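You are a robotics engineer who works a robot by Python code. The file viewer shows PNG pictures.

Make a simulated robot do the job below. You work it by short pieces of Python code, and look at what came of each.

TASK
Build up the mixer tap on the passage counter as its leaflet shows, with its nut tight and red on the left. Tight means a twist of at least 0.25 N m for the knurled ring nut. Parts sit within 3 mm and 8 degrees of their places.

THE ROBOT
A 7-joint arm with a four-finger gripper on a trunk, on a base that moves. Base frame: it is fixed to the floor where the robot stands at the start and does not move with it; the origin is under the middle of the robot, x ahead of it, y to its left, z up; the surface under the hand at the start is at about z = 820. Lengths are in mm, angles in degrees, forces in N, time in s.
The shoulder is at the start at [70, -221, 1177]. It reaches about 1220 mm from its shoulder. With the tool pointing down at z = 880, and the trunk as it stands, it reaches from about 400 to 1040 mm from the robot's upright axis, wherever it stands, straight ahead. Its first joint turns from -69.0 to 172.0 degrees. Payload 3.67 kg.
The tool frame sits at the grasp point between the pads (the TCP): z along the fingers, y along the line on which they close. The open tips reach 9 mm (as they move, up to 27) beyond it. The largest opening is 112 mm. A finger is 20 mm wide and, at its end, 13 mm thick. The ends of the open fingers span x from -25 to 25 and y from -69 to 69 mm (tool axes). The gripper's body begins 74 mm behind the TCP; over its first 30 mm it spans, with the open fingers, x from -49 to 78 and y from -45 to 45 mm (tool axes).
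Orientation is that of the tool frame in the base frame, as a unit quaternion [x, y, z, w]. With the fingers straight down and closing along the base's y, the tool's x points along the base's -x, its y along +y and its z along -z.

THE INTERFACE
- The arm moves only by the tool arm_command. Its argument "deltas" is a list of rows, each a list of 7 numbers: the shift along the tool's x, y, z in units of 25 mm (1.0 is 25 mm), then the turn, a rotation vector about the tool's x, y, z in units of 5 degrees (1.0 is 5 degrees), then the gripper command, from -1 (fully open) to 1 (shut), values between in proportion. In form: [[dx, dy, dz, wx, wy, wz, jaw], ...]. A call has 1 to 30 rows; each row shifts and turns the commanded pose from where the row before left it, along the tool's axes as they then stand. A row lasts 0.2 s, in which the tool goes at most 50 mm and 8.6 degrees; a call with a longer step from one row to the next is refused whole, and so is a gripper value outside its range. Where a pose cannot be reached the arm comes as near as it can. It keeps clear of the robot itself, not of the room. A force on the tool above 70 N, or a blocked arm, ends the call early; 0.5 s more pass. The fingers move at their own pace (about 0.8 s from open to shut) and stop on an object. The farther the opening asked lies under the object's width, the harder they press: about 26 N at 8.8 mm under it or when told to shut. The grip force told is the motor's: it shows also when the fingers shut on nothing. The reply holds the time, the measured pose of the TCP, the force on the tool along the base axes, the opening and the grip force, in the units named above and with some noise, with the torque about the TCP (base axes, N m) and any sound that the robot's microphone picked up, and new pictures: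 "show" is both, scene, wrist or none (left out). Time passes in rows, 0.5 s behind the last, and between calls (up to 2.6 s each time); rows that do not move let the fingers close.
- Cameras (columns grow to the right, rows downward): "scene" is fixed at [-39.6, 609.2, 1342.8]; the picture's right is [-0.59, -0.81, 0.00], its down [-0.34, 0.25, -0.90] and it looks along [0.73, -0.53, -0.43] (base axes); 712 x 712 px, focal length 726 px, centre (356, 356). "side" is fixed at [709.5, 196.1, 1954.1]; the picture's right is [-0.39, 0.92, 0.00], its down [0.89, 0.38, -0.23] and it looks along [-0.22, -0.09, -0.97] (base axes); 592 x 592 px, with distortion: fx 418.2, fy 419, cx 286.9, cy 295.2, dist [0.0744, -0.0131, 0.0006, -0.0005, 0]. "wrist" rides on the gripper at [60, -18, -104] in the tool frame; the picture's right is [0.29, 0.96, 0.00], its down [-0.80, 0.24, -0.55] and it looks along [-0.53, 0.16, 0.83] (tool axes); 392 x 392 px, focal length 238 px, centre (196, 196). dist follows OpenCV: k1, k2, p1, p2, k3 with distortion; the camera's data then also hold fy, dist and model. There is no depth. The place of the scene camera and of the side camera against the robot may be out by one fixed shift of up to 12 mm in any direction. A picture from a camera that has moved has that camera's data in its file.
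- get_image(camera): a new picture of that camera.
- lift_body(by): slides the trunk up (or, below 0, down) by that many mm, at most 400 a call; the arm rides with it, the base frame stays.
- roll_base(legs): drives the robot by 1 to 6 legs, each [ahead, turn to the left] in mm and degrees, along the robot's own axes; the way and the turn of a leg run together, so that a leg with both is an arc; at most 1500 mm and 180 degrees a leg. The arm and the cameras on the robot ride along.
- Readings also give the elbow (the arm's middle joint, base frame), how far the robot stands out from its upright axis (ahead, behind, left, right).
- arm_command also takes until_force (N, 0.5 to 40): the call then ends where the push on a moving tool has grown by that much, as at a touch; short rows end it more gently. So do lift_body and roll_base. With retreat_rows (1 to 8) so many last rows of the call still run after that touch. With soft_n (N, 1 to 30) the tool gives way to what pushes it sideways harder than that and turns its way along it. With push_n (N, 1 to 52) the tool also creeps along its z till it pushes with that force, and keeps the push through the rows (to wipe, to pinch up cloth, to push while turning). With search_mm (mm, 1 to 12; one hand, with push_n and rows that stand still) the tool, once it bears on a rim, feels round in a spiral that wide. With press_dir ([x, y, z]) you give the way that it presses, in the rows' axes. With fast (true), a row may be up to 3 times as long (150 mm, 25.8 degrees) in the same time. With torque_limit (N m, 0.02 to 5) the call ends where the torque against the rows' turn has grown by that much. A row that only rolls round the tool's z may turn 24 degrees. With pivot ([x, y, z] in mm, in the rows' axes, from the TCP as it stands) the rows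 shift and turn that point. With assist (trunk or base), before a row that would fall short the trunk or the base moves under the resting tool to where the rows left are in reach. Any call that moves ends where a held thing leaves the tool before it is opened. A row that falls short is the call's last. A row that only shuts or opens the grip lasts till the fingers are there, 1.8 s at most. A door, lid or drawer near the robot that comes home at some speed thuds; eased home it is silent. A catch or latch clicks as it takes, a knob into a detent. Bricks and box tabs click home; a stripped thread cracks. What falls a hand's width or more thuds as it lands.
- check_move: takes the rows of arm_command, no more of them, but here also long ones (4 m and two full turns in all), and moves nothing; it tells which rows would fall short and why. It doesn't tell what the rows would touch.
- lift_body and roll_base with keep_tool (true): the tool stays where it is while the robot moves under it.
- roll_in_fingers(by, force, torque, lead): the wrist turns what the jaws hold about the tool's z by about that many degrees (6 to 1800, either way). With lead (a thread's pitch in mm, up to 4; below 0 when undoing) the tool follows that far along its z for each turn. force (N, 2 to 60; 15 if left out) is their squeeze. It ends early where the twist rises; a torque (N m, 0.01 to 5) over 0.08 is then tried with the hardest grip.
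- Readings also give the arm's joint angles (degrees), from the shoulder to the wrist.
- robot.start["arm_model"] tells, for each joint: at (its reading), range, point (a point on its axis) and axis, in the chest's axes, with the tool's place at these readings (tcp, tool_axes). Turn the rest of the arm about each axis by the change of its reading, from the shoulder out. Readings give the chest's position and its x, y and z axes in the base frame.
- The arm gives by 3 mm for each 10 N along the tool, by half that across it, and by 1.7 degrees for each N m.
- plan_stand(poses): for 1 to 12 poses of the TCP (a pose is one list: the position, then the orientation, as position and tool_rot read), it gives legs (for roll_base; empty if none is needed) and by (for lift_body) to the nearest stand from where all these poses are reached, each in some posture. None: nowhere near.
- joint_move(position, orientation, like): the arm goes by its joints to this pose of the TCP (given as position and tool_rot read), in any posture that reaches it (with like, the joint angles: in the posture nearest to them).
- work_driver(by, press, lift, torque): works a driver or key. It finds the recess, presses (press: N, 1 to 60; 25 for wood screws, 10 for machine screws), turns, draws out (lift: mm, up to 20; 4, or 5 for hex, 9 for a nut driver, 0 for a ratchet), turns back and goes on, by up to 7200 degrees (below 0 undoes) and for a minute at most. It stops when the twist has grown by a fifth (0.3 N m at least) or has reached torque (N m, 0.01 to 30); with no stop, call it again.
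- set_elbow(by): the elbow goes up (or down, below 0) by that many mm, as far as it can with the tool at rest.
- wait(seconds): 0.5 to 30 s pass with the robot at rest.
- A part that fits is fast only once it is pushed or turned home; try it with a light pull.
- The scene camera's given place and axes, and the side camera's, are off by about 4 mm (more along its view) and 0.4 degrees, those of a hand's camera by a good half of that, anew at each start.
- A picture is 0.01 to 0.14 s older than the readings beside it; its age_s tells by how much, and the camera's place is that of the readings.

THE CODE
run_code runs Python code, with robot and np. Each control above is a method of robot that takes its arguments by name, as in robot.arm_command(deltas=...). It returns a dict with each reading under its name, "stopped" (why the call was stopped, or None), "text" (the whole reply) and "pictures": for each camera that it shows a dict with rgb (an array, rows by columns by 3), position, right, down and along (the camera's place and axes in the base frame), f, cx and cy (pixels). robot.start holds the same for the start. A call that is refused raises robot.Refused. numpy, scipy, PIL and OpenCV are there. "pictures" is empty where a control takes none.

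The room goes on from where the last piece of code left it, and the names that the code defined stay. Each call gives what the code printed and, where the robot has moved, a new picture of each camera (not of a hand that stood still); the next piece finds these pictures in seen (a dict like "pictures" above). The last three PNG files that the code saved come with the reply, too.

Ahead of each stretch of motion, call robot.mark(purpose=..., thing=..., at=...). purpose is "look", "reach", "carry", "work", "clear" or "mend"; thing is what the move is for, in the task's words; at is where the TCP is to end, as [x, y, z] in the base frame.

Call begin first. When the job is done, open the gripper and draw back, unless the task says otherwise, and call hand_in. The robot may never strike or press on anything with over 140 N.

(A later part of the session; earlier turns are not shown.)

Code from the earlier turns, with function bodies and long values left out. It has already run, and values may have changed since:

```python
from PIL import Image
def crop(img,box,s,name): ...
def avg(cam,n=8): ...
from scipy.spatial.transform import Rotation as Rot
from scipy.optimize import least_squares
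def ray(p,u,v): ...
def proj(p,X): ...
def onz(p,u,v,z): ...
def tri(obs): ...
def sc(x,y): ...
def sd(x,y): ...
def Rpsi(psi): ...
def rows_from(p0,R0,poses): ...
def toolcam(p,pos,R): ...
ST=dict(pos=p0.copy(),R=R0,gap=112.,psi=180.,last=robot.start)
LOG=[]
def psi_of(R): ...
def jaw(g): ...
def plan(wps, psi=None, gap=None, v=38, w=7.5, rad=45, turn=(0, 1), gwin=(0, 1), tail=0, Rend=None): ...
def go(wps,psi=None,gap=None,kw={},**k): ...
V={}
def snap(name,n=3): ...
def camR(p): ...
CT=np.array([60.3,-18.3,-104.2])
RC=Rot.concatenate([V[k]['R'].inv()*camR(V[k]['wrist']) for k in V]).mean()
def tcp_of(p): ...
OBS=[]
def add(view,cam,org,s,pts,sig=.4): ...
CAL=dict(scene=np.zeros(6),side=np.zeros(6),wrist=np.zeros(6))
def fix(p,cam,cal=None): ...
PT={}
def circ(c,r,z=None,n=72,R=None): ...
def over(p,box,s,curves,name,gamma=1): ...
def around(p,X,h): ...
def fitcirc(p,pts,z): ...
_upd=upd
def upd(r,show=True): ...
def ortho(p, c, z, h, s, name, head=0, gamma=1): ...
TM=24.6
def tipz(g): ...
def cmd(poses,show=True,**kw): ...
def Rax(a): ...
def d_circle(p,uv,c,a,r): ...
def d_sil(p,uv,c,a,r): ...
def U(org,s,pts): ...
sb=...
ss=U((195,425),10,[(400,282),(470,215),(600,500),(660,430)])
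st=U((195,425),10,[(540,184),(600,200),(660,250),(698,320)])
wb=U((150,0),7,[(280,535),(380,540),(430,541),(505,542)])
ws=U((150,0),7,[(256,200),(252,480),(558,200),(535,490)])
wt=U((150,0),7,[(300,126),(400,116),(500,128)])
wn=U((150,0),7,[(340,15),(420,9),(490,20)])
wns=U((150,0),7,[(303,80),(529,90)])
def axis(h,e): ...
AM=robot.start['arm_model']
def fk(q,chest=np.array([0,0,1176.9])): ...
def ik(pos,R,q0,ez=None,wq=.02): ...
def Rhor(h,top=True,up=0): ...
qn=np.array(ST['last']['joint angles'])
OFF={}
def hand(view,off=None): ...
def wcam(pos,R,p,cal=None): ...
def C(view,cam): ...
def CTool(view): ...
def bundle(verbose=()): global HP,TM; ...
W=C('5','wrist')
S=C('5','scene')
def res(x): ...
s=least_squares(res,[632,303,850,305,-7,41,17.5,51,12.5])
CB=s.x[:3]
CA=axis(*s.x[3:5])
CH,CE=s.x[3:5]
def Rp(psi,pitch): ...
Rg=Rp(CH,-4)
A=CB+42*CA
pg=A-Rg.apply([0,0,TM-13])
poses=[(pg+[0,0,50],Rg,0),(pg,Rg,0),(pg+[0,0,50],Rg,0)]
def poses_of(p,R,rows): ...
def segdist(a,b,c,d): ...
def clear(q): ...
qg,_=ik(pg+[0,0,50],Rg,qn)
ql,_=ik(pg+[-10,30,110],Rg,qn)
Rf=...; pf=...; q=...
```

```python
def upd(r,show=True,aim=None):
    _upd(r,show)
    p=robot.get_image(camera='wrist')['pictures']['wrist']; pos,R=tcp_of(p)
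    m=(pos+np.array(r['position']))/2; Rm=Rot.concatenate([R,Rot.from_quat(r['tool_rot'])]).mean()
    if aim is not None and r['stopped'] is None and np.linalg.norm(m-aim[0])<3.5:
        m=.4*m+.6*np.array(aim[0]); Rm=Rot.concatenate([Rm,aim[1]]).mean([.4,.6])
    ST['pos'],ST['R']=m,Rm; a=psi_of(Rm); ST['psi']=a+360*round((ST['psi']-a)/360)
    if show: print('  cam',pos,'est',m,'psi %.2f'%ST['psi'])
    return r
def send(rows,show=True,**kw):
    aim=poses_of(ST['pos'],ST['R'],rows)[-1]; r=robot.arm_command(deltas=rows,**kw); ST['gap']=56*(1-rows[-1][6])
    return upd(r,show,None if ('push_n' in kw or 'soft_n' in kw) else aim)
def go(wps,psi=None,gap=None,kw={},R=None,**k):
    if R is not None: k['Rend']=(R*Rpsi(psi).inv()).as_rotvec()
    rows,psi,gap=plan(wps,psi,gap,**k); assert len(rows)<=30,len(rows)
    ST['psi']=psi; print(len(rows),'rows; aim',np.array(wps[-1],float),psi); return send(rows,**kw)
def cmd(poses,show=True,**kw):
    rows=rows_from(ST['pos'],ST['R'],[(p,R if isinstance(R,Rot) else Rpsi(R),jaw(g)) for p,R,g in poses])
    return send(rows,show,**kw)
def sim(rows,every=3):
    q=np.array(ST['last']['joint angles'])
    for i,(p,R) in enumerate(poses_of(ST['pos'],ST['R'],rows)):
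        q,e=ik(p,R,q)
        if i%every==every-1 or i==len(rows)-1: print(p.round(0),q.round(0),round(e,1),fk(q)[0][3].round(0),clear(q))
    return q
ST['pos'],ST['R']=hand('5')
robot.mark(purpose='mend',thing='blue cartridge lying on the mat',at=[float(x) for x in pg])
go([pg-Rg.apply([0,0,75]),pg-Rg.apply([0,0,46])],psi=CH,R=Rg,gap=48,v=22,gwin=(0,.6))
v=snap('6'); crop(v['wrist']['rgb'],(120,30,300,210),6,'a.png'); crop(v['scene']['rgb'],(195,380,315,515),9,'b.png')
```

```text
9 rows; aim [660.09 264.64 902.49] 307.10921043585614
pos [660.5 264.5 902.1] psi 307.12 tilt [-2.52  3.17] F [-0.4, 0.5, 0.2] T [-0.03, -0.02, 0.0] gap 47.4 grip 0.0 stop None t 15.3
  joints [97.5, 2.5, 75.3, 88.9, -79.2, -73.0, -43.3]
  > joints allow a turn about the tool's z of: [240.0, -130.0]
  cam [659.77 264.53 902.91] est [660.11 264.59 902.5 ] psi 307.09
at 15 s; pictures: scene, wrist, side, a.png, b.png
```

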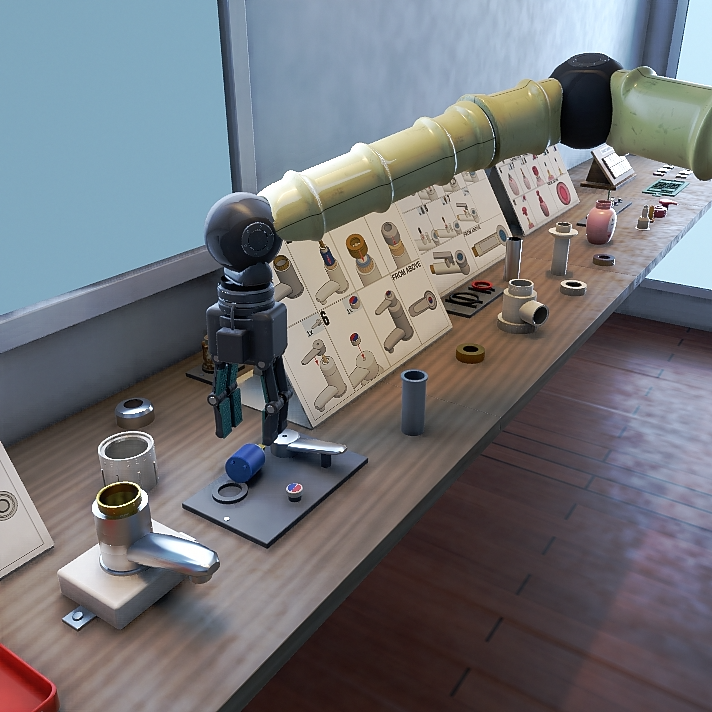

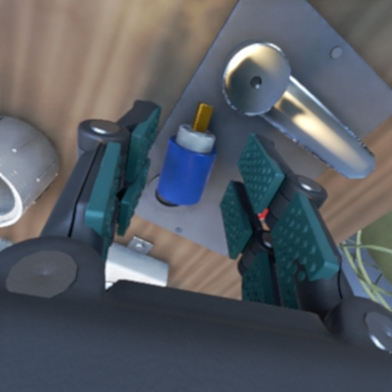

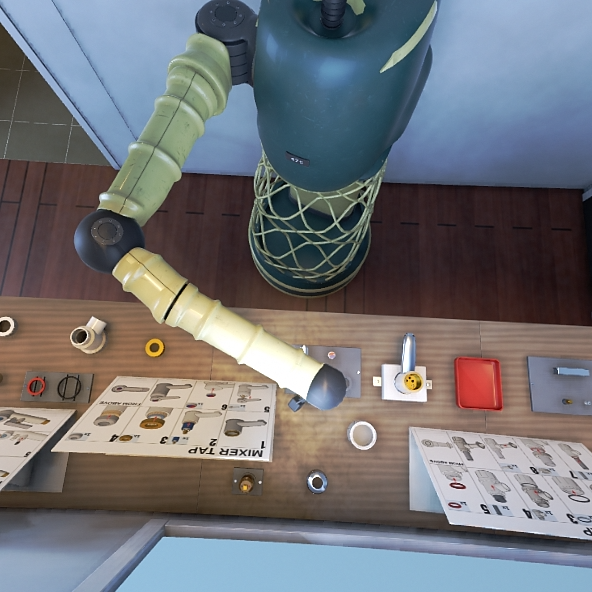

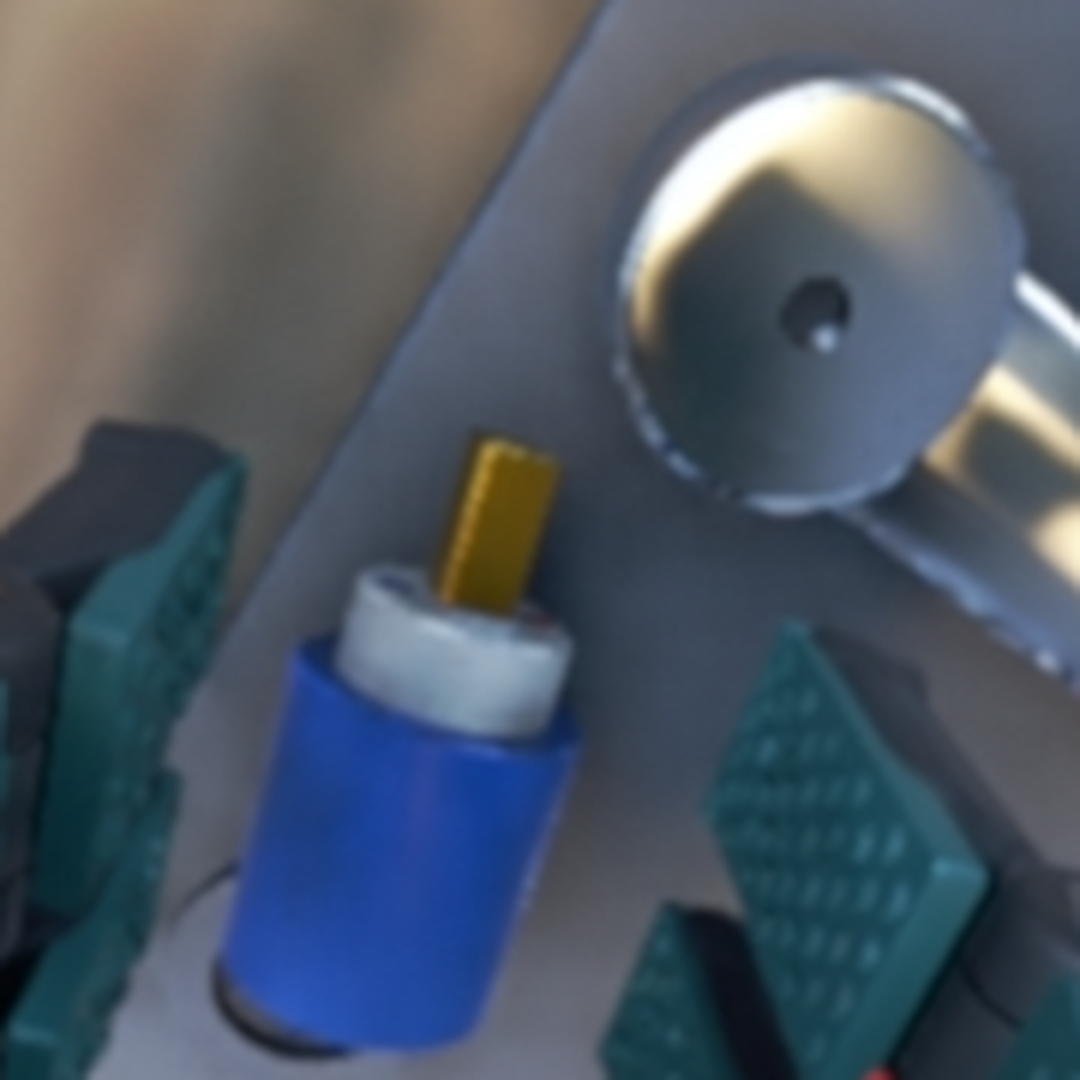

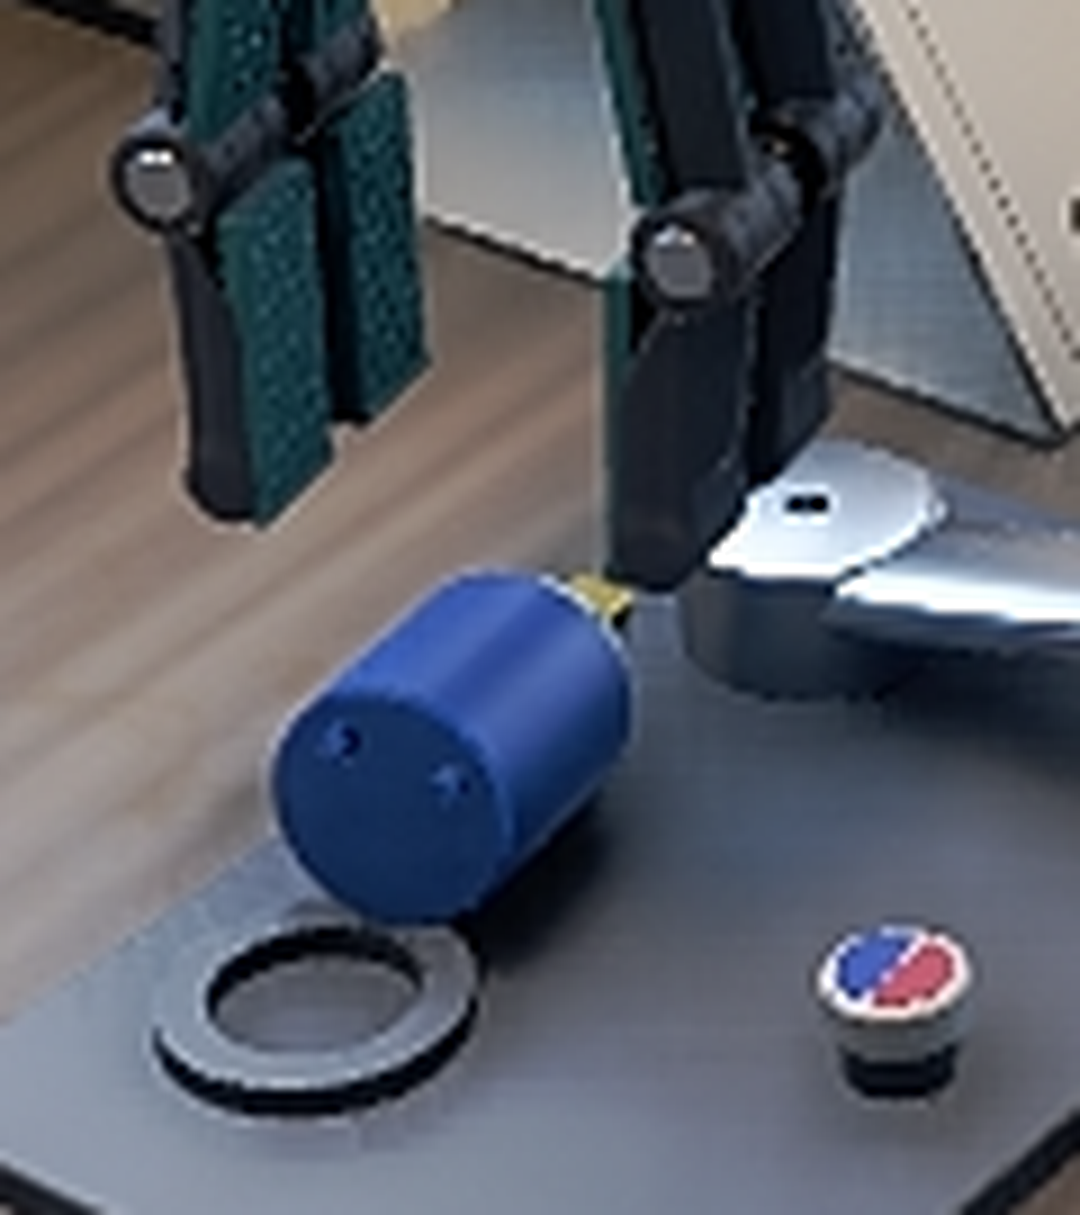

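```python
add('6','wrist',(120,30),6,dict(lever=(815,315)))
add('6','wrist',(0,0),1,dict(scr=(178.5,229.5),scr2=(336.5,52)),.6)
add('6','wrist',(120,30),6,{('tip',2,-1):(247,460),('tip',2,1):(785,620),('tip',1,1):(700,808),('tip',-1,1):(662,903),('tip',-2,1):(598,1053)},.7)
add('6','scene',(195,380),9,{('tip',-2,-1):(265,528),('tip',-1,-1):(335,457),('tip',1,-1):(365,422),('tip',2,-1):(430,360),('kn',-1,-1):(158,183),('kn',-1,1):(678,262)},.5)
bundle(('body','lever','scr'))
W=C('6','wrist'); Ra=Rax(CA)
def line(*P): return np.concatenate([np.linspace(a,b,15) for a,b in zip(P[:-1],P[1:])])
foot=pg+Rg.apply(line([5,24,4],[25,24,4],[25,37,4],[5,37,4],[5,24,4]))
over(W,(120,30,300,210),6,[circ(CB,17.5,R=Ra),circ(CB+39.5*CA,17.5,R=Ra),foot,circ(PT['lever'],19)],'a.png')
print(hand('6')[0],ST['pos'])
```

```text
rms 0.70 {'scene': array([-0.53, -1.06,  0.17, -0.14, -0.47,  0.17]), 'side': array([-8.58, -7.14, -4.96, -0.54,  0.2 ,  0.15]), 'wrist': array([0.74, 0.47, 6.09, 0.07, 0.04, 0.23])}
hand [  5.49  24.49   0.67  45.12  25.39  13.49  48.58  25.88  28.49 -78.48  25.75  55.62]
{'0': array([ 0.12,  0.18, -0.05]), '1': array([ 0.55,  0.57, -0.03]), '2': array([ 0.15, -0.98,  0.27]), '3': array([-0.38, -0.98, -0.54]), '5': array([-0.43,  0.86,  0.37]), '6': array([-0. ,  0.3, -0.1])}
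body [562.23 460.02 924.63] [1.19 0.72 1.69]
lever [667.26 216.64 849.81] [0.47 0.5  1.56]
scr [584.   342.72 828.3 ] [0.52 0.56 1.56]
big [(('1', 'wrist', ('top', 1, 1)), array([-2.6, -1. ])), (('1', 'wrist', ('top', -2, 1)), array([-2.6,  0.2])), (('1', 'wrist', ('kn', 1, 1)), array([ 0.8, -4.3]))]
[659.77 264.82 902.81] [660.11 264.59 902.5 ]
at 15 s; pictures: a.png
```

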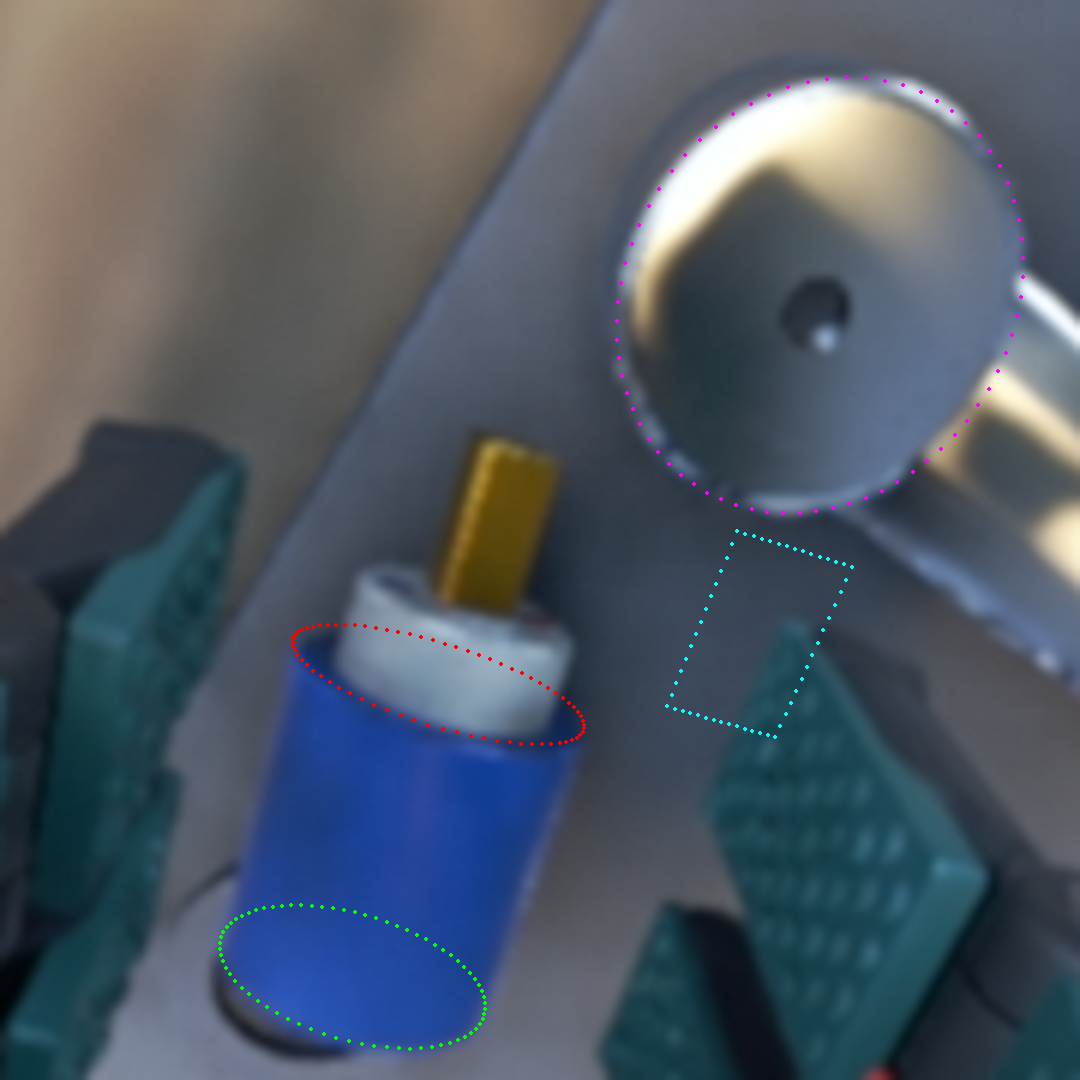

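```python
pg2=pg+Rg.apply([-1.0,-.2,-.7])
r=go([pg2],psi=CH,R=Rg,v=6,kw=dict(until_force=4))
if r['stopped'] is None:
    send([[0]*6+[jaw(38)],[0]*6+[1],[0]*6+[1],[0]*6+[1]])
v=snap('7'); crop(v['wrist']['rgb'],(110,70,290,250),6,'a.png'); crop(v['scene']['rgb'],(195,380,315,515),9,'b.png')
```

```text
11 rows; aim [657.74 268.08 857.37] 307.10921043585614
pos [657.1 267.8 857.5] psi 306.97 tilt [-2.46  3.28] F [0.0, 1.3, 0.3] T [0.02, 0.0, 0.03] gap 47.4 grip 0.2 stop None t 17.9
  joints [95.2, 1.5, 72.9, 88.1, -81.2, -70.3, -42.9]
  > joints allow a turn about the tool's z of: [220.0, -130.0]
  cam [656.76 267.72 856.68] est [657.41 267.95 857.26] psi 307.06
pos [657. 268. 858.] psi 306.97 tilt [-2.46  3.28] F [0.1, -0.5, -0.6] T [-0.02, 0.01, 0.0] gap 34.0 grip 25.7 stop None t 19.3
  joints [95.2, 1.5, 72.9, 88.1, -81.1, -70.3, -42.9]
  > mean force: [0.08, -0.23, 0.27]
  > joints allow a turn about the tool's z of: [220.0, -130.0]
  cam [656.74 267.87 857.21] est [657.2  267.95 857.4 ] psi 307.03
at 19 s; pictures: scene, wrist, side, a.png, b.png
```

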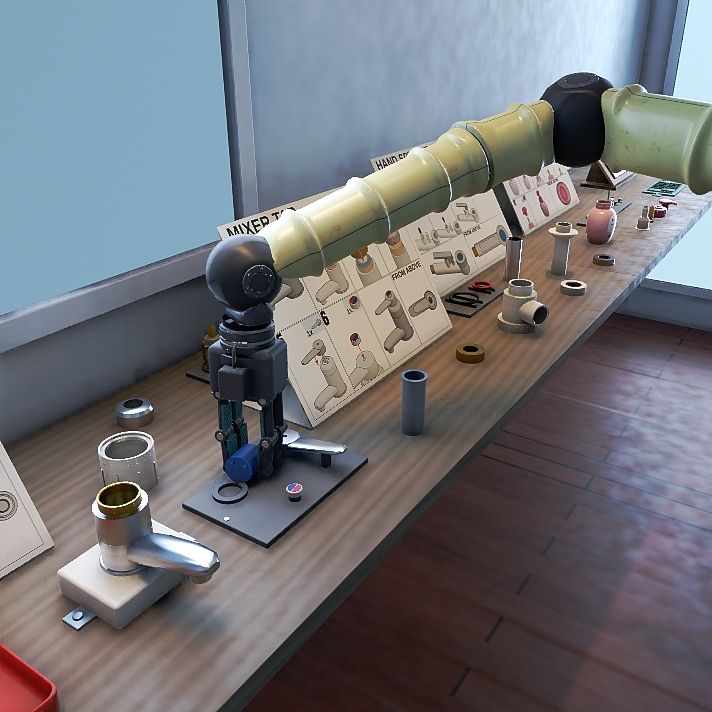

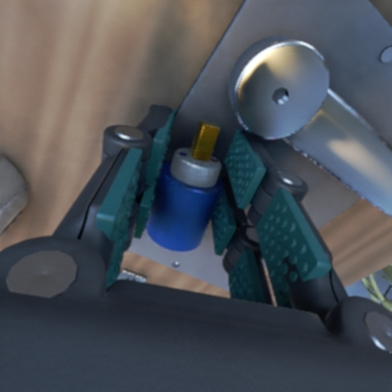

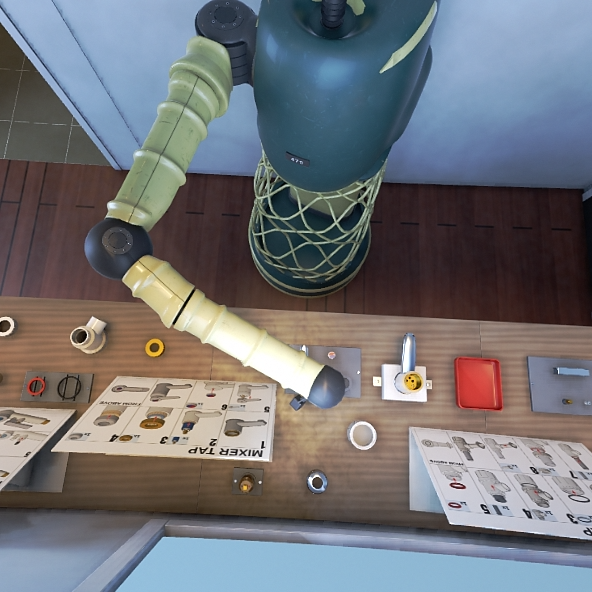

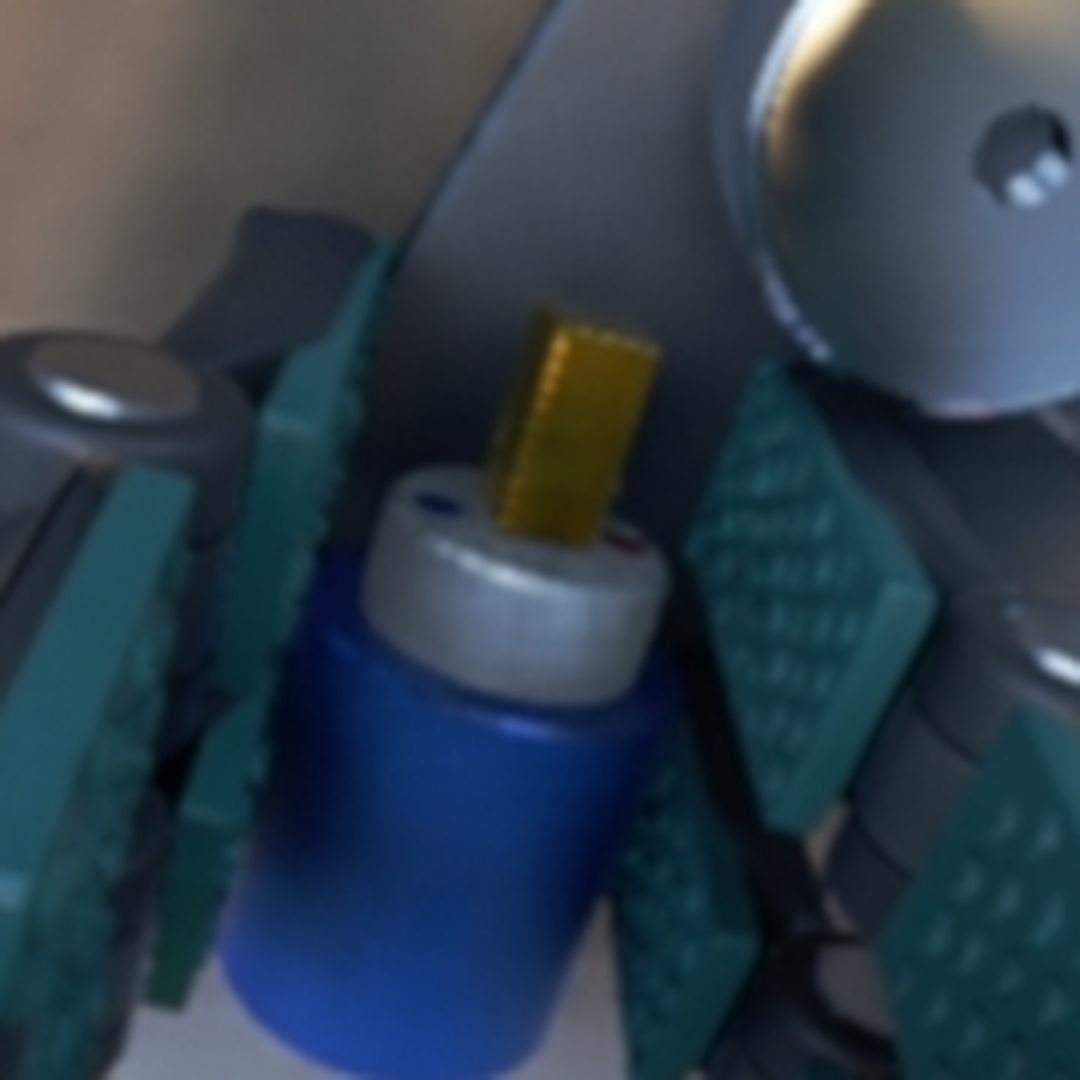

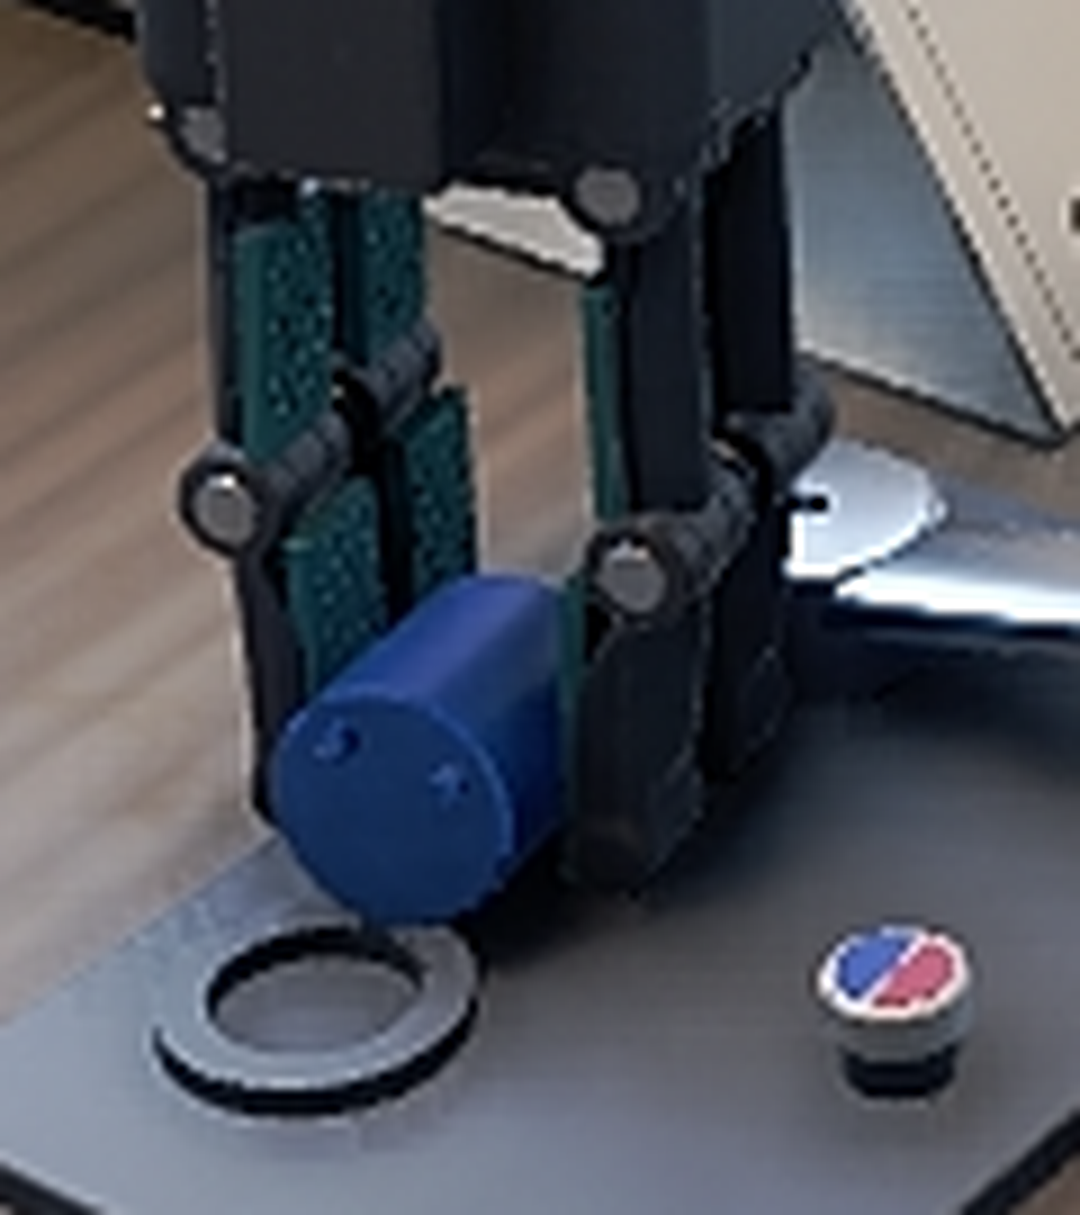

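```python
CBt=ST['R'].inv().apply(CB-ST['pos']); CAt=ST['R'].inv().apply(CA); print(CBt,CAt)
go([ST['pos']+[-2,3,25]],psi=CH,R=Rg,v=8)
v=snap('8')
def pair(a,b,cam,box,s,name):
    ims=[Image.fromarray(V[k][cam]['rgb']).crop(box).resize((int((box[2]-box[0])*s),int((box[3]-box[1])*s)),Image.BICUBIC) for k in (a,b)]
    Image.fromarray(np.hstack([np.array(i) for i in ims])).save(name)
pair('7','8','wrist',(135,105,245,260),6,'a.png')
```

```text
[-40.61  -0.25   9.76] [ 1.   -0.    0.09]
6 rows; aim [655.2  270.95 882.4 ] 307.10921043585614
pos [654.2 269.9 881.6] psi 306.97 tilt [-2.46  3.28] F [-1.1, -0.4, -0.7] T [-0.01, 0.02, -0.02] gap 34.0 grip 26.0 stop None t 20.7
  joints [96.4, 1.7, 74.3, 88.7, -80.2, -71.8, -42.7]
  > joints allow a turn about the tool's z of: [240.0, -130.0]
  cam [654.01 271.5  881.09] est [654.76 270.85 881.98] psi 307.06
at 21 s; pictures: scene, wrist, side, a.png
```

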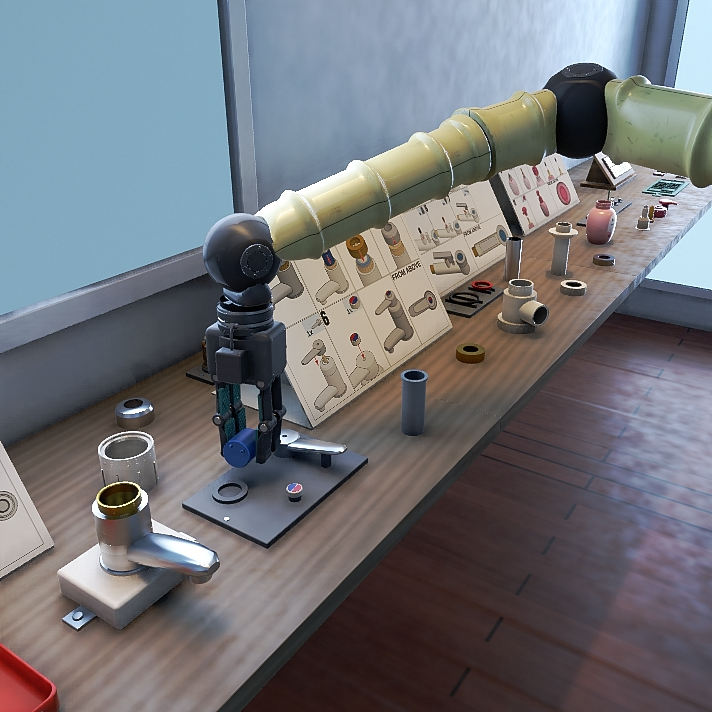

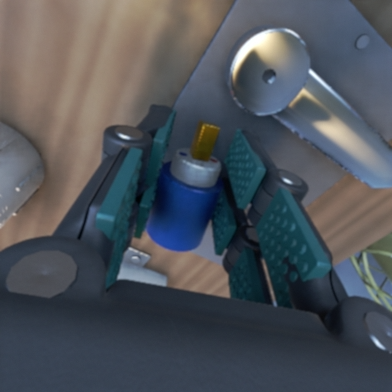

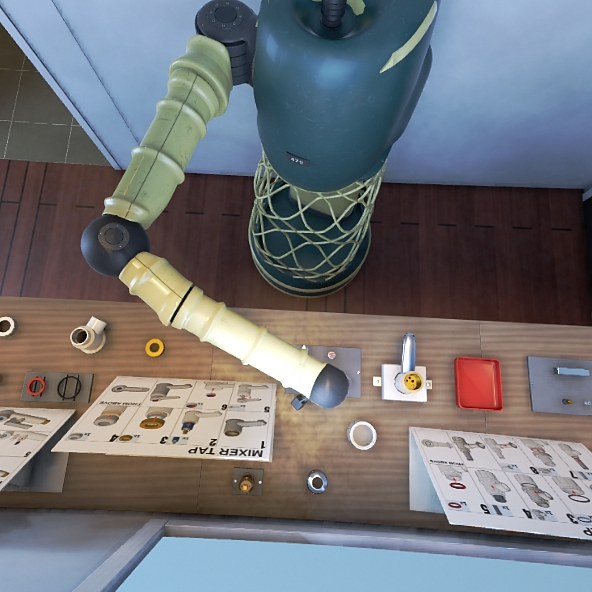

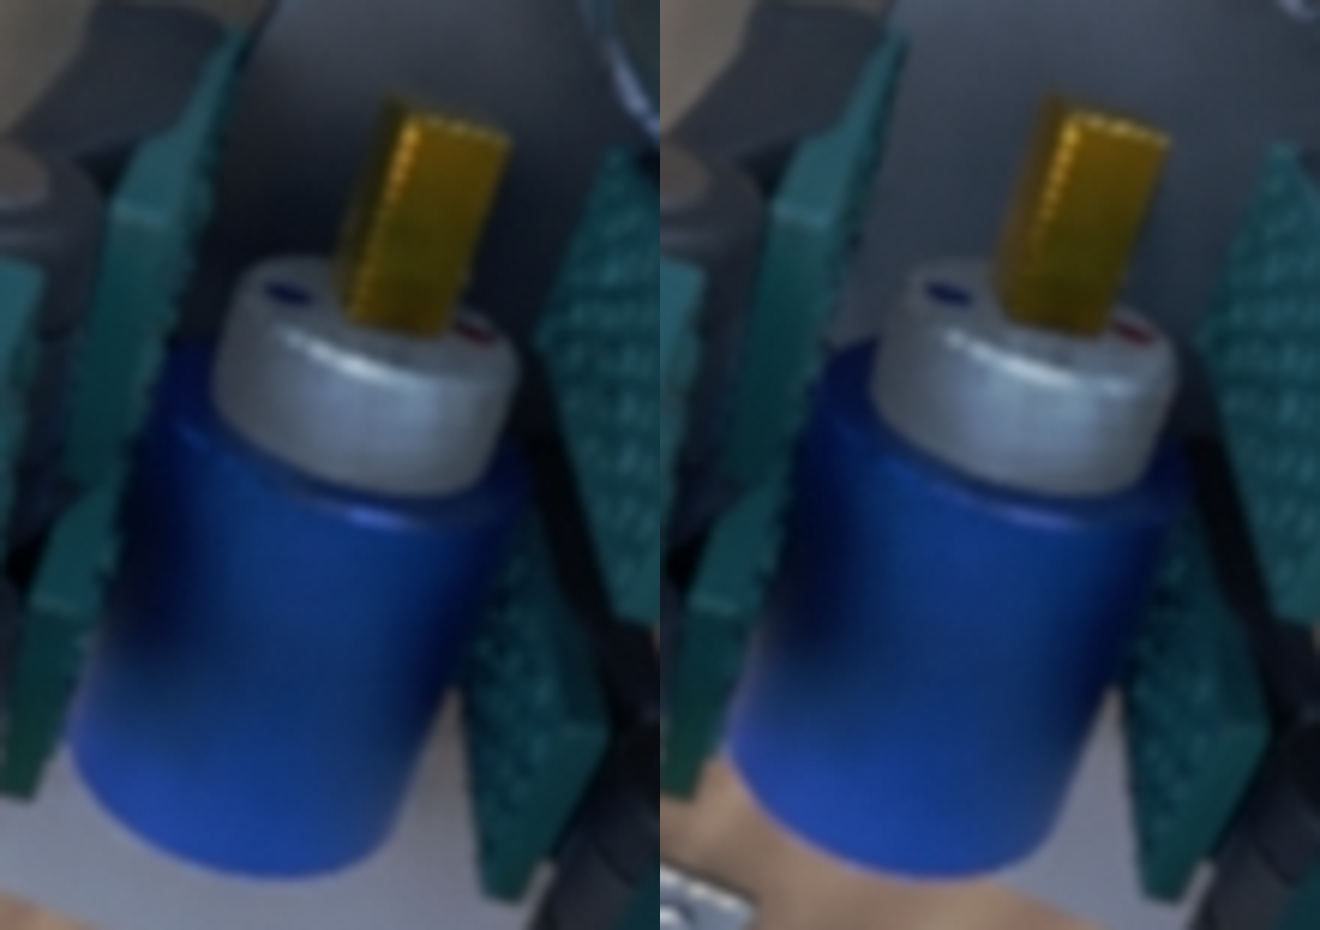

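```python
HF=118
Rf=Rp(HF,90+np.degrees(np.arctan2(CAt[2],CAt[0]))*(1)); print(Rf.apply(CAt))
if Rf.apply(CAt)[2]<.9999: Rf=Rp(HF,90-np.degrees(np.arctan2(CAt[2],CAt[0]))); print(Rf.apply(CAt))
pf=PT['body']+[0,0,38]-Rf.apply(CBt); print(pf)
pl=np.array([635,290,985.])
ql,_=ik(pl,Rg,np.array(ST['last']['joint angles'])); qf,e=ik(pf,Rf,np.r_[103,-8,50,88,-110,55,-148],1280); print(ql,qf,e)
for t in np.linspace(0,1,9):
    P,T=fk(ql*(1-t)+qf*t); print((P[-1]+CBt@T).round(0),clear(ql*(1-t)+qf*t))
assert e<.5 and Rf.apply(CAt)[2]>.9999
robot.mark(purpose='mend',thing='blue cartridge, stood upright into the tap body',at=[float(x) for x in pf-[0,0,50]])
go([pl],psi=CH,R=Rg,v=24)
if ST['last']['stopped'] is None:
    r=robot.joint_move(position=[float(x) for x in pf],orientation=[float(x) for x in Rf.as_quat()],like=[float(x) for x in qf]); upd(r,aim=(pf,Rf))
v=snap('9'); crop(v['wrist']['rgb'],(100,110,290,300),6,'a.png'); crop(v['scene']['rgb'],(60,390,200,530),8,'b.png')
```

```text
[-0. -0.  1.]
[ 568.7   448.4  1002.23]
[102.25   0.92  79.56  89.65 -74.81 -77.02 -41.12] [ 104.38   -9.21   48.58   84.27 -113.8    57.45 -145.31] 0.001686566022157599
[610. 323. 978.] leaflet 173 pipe 260
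[629. 370. 957.] leaflet 191 pipe 306
[643. 410. 945.] leaflet 198 pipe 301
[650. 442. 939.] leaflet 192 pipe 283
[649. 466. 939.] leaflet 179 pipe 266
[638. 482. 942.] leaflet 165 pipe 248
[619. 487. 948.] leaflet 151 pipe 231
[593. 480. 955.] leaflet 136 pipe 215
[562. 460. 963.] leaflet 121 pipe 200
8 rows; aim [635. 290. 985.] 307.10921043585614
pos [635.8 288.9 985.2] psi 306.97 tilt [-2.46  3.28] F [0.4, 0.1, -1.0] T [-0.02, 0.0, 0.01] gap 34.0 grip 25.4 stop None t 22.5
  joints [102.8, 0.8, 79.1, 89.7, -74.3, -76.6, -41.1]
  > joints allow a turn about the tool's z of: [240.0, -130.0]
  cam [635.9  291.3  984.97] est [635.34 290.04 985.03] psi 307.05
Traceback (most recent call last):
  File "code26", line 14, in <module>
    r=robot.joint_move(position=[float(x) for x in pf],orientation=[float(x) for x in Rf.as_quat()],like=[float(x) for x in qf]); upd(r,aim=(pf,Rf))
Refused: it found no way there; nothing moved
at 23 s; pictures: scene, wrist, side
```

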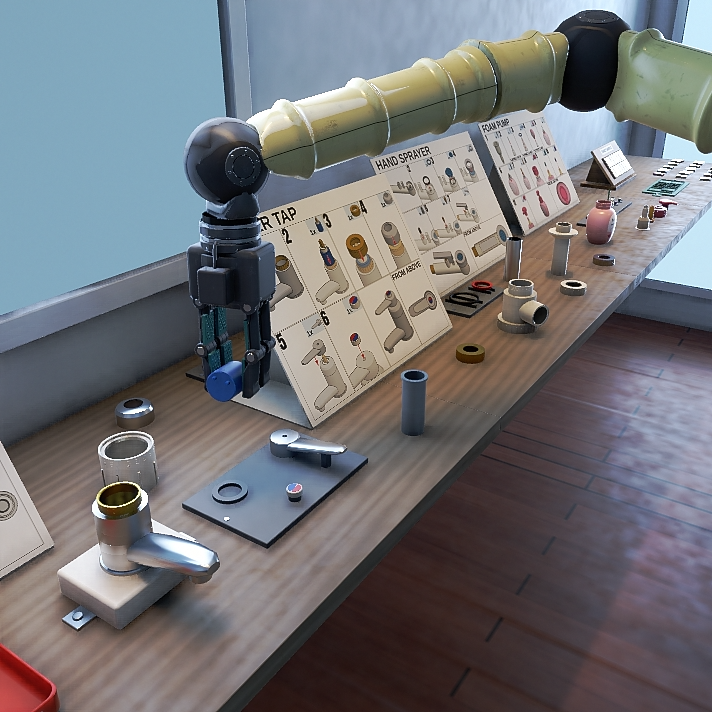

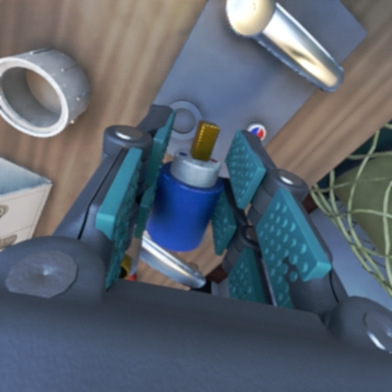

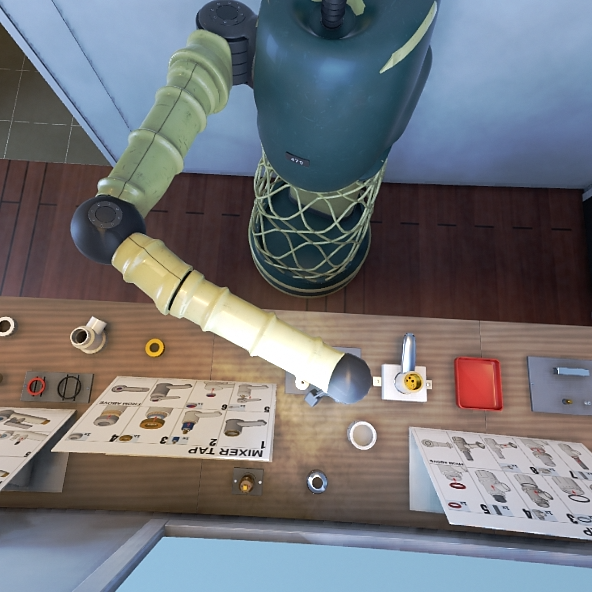

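```python
qn=np.array(ST['last']['joint angles'])
def rows_joint(q0,q1,n,pend,Rend,g=0):
    t=(np.arange(n)+.5)/n; k=min(.5,3./n); vel=np.minimum(1,np.minimum(t,1-t)/k); u=np.cumsum(vel)/vel.sum()
    P0,T0_=fk(q0);P1,T1=fk(q1); d0=ST['pos']-P0[-1]; d1=pend-P1[-1]
    e0=(ST['R']*Rot.from_matrix(T0_.T).inv()).as_rotvec(); e1=(Rend*Rot.from_matrix(T1.T).inv()).as_rotvec(); poses=[]
    for s in u:
        P,T=fk(q0*(1-s)+q1*s); poses.append((P[-1]+d0*(1-s)+d1*s,Rot.from_rotvec(e0*(1-s)+e1*s)*Rot.from_matrix(T.T),jaw(g)))
    return rows_from(ST['pos'],ST['R'],poses)
for hf,seed in ((118,[-110,55,-148]),(110,[-97,55,-158]),(112,[75,-55,28])):
    R_=Rp(hf,90+np.degrees(np.arctan2(CAt[2],CAt[0]))); p_=PT['body']+[0,0,38]-R_.apply(CBt)
    q_,e=ik(p_,R_,np.r_[103,-8,50,88,seed],1280)
    rows=rows_joint(qn,q_,30,p_,R_); A=np.array(rows); print(hf,q_,np.linalg.norm(A[:,:3],axis=1).max()*25,np.linalg.norm(A[:,3:6],axis=1).max()*5)
    sim(rows); print(robot.check_move(deltas=rows)['text'])
```

```text
118 [ 104.38   -9.21   48.58   84.27 -113.8    57.45 -145.31] 18.255662333040206 6.820136942301534
[647. 314. 973.] [101.   1.  80.  89. -79. -71. -47.] 0.0 [ 582. -191. 1269.] leaflet 179 pipe 281
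[668. 359. 957.] [ 97.   0.  80.  89. -87. -60. -58.] 0.0 [ 587. -189. 1238.] leaflet 194 pipe 296
[683. 399. 950.] [ 94.   0.  81.  88. -95. -49. -70.] 0.0 [ 589. -188. 1210.] leaflet 197 pipe 268
[690. 434. 952.] [  91.    0.   81.   88. -101.  -38.  -84.] 0.0 [ 590. -188. 1184.] leaflet 183 pipe 241
[686. 461. 959.] [  89.    0.   81.   87. -103.  -26. -101.] 0.0 [ 590. -189. 1160.] leaflet 170 pipe 216
[672. 480. 969.] [  85.    1.   82.   86.  -94.  -16. -130.] 0.0 [ 588. -193. 1131.] leaflet 156 pipe 189
[649. 487. 981.] [  64.    0.  105.   86.  -90.  -29. -172.] 1.1 [ 543. -188.  960.] leaflet 139 pipe 84
[619. 481. 991.] [  77.    4.   87.   93.  -90.   -5. -172.] 35.2 [ 578. -217. 1061.] leaflet 170 pipe 133
[585. 463. 999.] [  98.   -4.   59.   85. -124.   42. -134.] 0.0 [ 584. -153. 1228.] leaflet 124 pipe 188
[ 569.  448. 1002.] [  97.   -3.   59.   84. -129.   49. -139.] 0.0 [ 586. -158. 1217.] leaflet 117 pipe 178
every row is in reach
110 [ 104.16   -6.74   50.52   89.8  -104.97   50.42 -154.72] 16.274125454697163 6.6326812259904155
[643. 312. 973.] [101.   1.  80.  90. -78. -72. -47.] 0.0 [ 582. -192. 1268.] leaflet 180 pipe 278
[657. 353. 956.] [ 97.   1.  81.  90. -86. -62. -59.] 0.0 [ 587. -193. 1237.] leaflet 197 pipe 295
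[666. 390. 948.] [ 94.   1.  81.  90. -93. -51. -72.] 0.0 [ 590. -194. 1208.] leaflet 202 pipe 267
[669. 422. 947.] [ 91.   1.  82.  90. -98. -41. -86.] 0.0 [ 591. -196. 1181.] leaflet 192 pipe 239
[664. 448. 952.] [  88.    2.   82.   90. -101.  -30. -103.] 0.0 [ 590. -200. 1155.] leaflet 180 pipe 213
[652. 466. 960.] [  86.    2.   82.   90.  -99.  -19. -124.] 0.0 [ 589. -204. 1134.] leaflet 169 pipe 189
[633. 474. 972.] [  77.    3.   89.   90.  -85.  -17. -162.] 0.0 [ 578. -214. 1060.] leaflet 156 pipe 140
[609. 472. 984.] [  77.    5.   87.   94.  -90.   -7. -172.] 20.9 [ 577. -226. 1056.] leaflet 172 pipe 128
[581. 458. 996.] [  95.   -1.   63.   90. -119.   33. -142.] 0.0 [ 589. -182. 1208.] leaflet 142 pipe 172
[ 567.  448. 1002.] [  94.    0.   63.   90. -123.   38. -147.] 0.0 [ 590. -189. 1195.] leaflet 135 pipe 159
would fall short: row 23, 24, 25, 26, 27, 28, 29 (row 23: joint 7 at its end (1 is at the shoulder); short by 9.0 mm and 7.0 degrees; another posture of the arm reaches the last pose; with assist the robot looks for a place from which the rows are in reach)
112 [104.2   -7.27  50.1   88.45  72.49 -51.96  27.92] 19.828917617820764 7.440434497787253
[606. 293. 975.] [100.   1.  80.  90. -69. -78. -36.] 0.0 [ 583. -193. 1265.] leaflet 194 pipe 260
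[551. 301. 965.] [ 96.   1.  82.  89. -58. -78. -25.] 0.0 [ 588. -193. 1230.] leaflet 213 pipe 273
[506. 313. 968.] [ 93.   1.  83.  89. -47. -77. -13.] 0.0 [ 590. -194. 1197.] leaflet 201 pipe 262
[474. 331. 980.] [ 90.   1.  83.  89. -37. -74.   0.] 0.0 [ 590. -196. 1169.] leaflet 189 pipe 234
[458. 353. 995.] [ 87.   2.  84.  89. -27. -69.  13.] 0.0 [ 590. -199. 1144.] leaflet 177 pipe 208
[ 458.  378. 1009.] [ 84.   2.  84.  89. -17. -62.  26.] 0.0 [ 588. -203. 1122.] leaflet 165 pipe 184
[ 474.  403. 1019.] [ 82.   3.  83.  89.  -9. -54.  38.] 0.0 [ 586. -208. 1103.] leaflet 154 pipe 161
[ 504.  426. 1020.] [ 80.   3.  83.  89.   0. -45.  49.] 0.0 [ 583. -215. 1086.] leaflet 142 pipe 139
[ 544.  443. 1011.] [ 78.   4.  83.  89.   9. -35.  59.] 0.0 [ 580. -222. 1068.] leaflet 131 pipe 118
[ 567.  448. 1002.] [ 77.   5.  83.  88.  13. -30.  64.] 0.0 [ 577. -227. 1058.] leaflet 125 pipe 107
every row is in reach
at 23 s; pictures: scene, wrist, side
```

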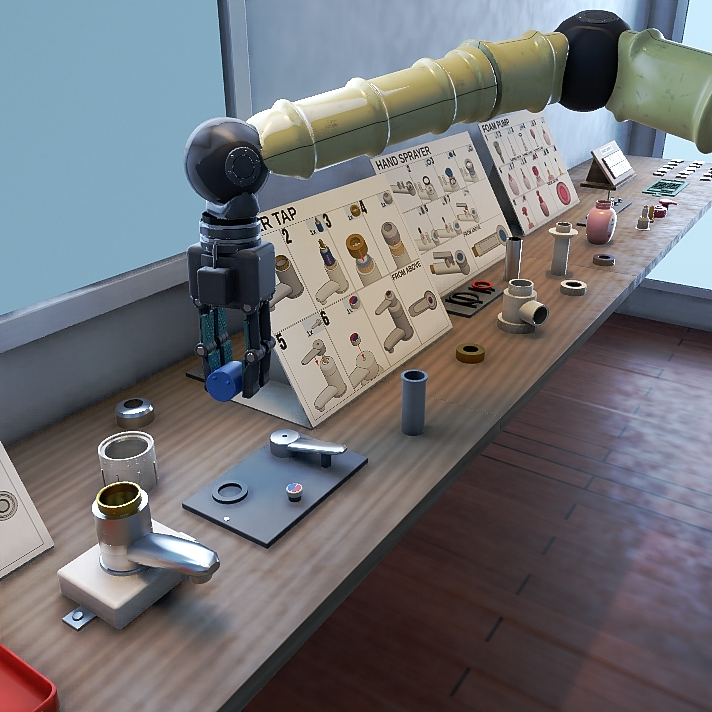

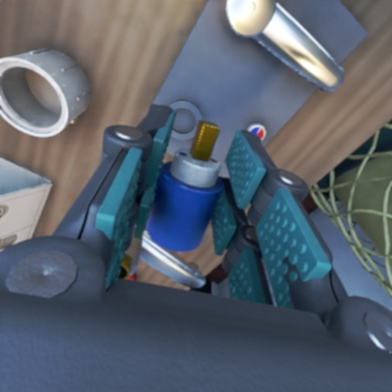

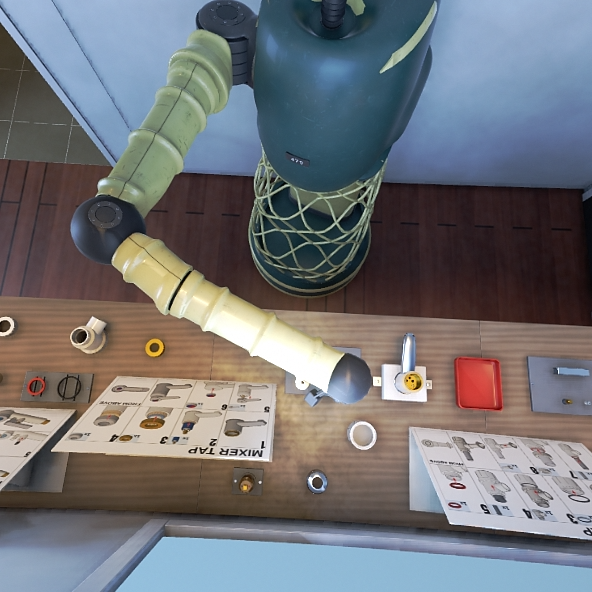

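```python
HF=112; Rf=R_; pf=p_
poses=poses_of(ST['pos'],ST['R'],rows); n=len(poses)
t=(np.arange(n)+.5)/n; vel=np.minimum(1,np.minimum(t,1-t)/.1); u=np.cumsum(vel)/vel.sum()
poses=[(p+axis(15,0)*85*np.sin(np.pi*s)+[0,0,8*np.sin(np.pi*s)],R,1) for (p,R),s in zip(poses,u)]
rows=rows_from(ST['pos'],ST['R'],poses); sim(rows)
c=robot.check_move(deltas=rows)['text']; print(c); assert c.startswith('every')
r=send(rows)
if r['stopped'] is None:
    a=(ST['pos'],ST['R']); upd(robot.set_elbow(by=170),aim=a)
v=snap('9'); crop(v['wrist']['rgb'],(100,110,290,300),6,'a.png'); crop(v['scene']['rgb'],(60,390,200,530),8,'b.png')
```

```text
[620. 297. 976.] [100.   0.  80.  87. -69. -78. -38.] 0.0 [ 583. -187. 1263.] leaflet 186 pipe 263
[592. 312. 969.] [ 96.  -1.  82.  82. -57. -81. -30.] 0.0 [ 587. -176. 1225.] leaflet 184 pipe 278
[569. 330. 974.] [ 92.  -2.  83.  78. -46. -83. -18.] 0.0 [ 588. -166. 1194.] leaflet 157 pipe 270
[551. 352. 987.] [ 89.  -3.  84.  75. -35. -82.  -5.] 0.0 [ 588. -160. 1167.] leaflet 136 pipe 246
[ 540.  375. 1003.] [ 87.  -3.  85.  74. -25. -79.   9.] 0.0 [ 587. -160. 1145.] leaflet 121 pipe 222
[ 535.  399. 1017.] [ 85.  -2.  85.  75. -16. -71.  24.] 0.0 [ 586. -166. 1125.] leaflet 113 pipe 199
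[ 537.  420. 1025.] [ 83.  -1.  84.  78.  -8. -62.  37.] 0.0 [ 585. -179. 1108.] leaflet 111 pipe 176
[ 545.  437. 1024.] [ 81.   1.  83.  82.   1. -49.  49.] 0.0 [ 584. -196. 1092.] leaflet 114 pipe 151
[ 559.  446. 1012.] [ 79.   3.  83.  86.   9. -36.  59.] 0.0 [ 580. -216. 1072.] leaflet 121 pipe 123
[ 567.  448. 1002.] [ 77.   5.  83.  88.  13. -30.  63.] 0.0 [ 578. -227. 1059.] leaflet 125 pipe 107
every row is in reach
pos [ 566.4  447.1 1003. ] psi 294.99 tilt [-21.57  52.84] F [0.3, 0.2, -1.4] T [-0.06, 0.03, -0.02] gap 34.0 grip 26.4 stop None t 28.9
  joints [77.1, 4.6, 83.3, 88.4, 12.3, -29.7, 64.5]
  > joints allow a turn about the tool's z of: [140.0, -290.0]
  cam [ 565.85  448.06 1003.72] est [ 566.92  447.71 1002.68] psi 293.30
pos [ 566.3  447.  1003.3] psi 294.23 tilt [-21.63  52.81] F [0.2, 0.5, -0.4] T [-0.01, 0.02, 0.02] gap 34.0 grip 25.6 stop None t 30.4
  joints [89.0, 1.6, 69.1, 88.4, 43.1, -35.9, 42.9]
  cam [ 565.8   448.05 1003.98] est [ 566.57  447.63 1003.06] psi 293.76
at 30 s; pictures: scene, wrist, side, a.png, b.png
```

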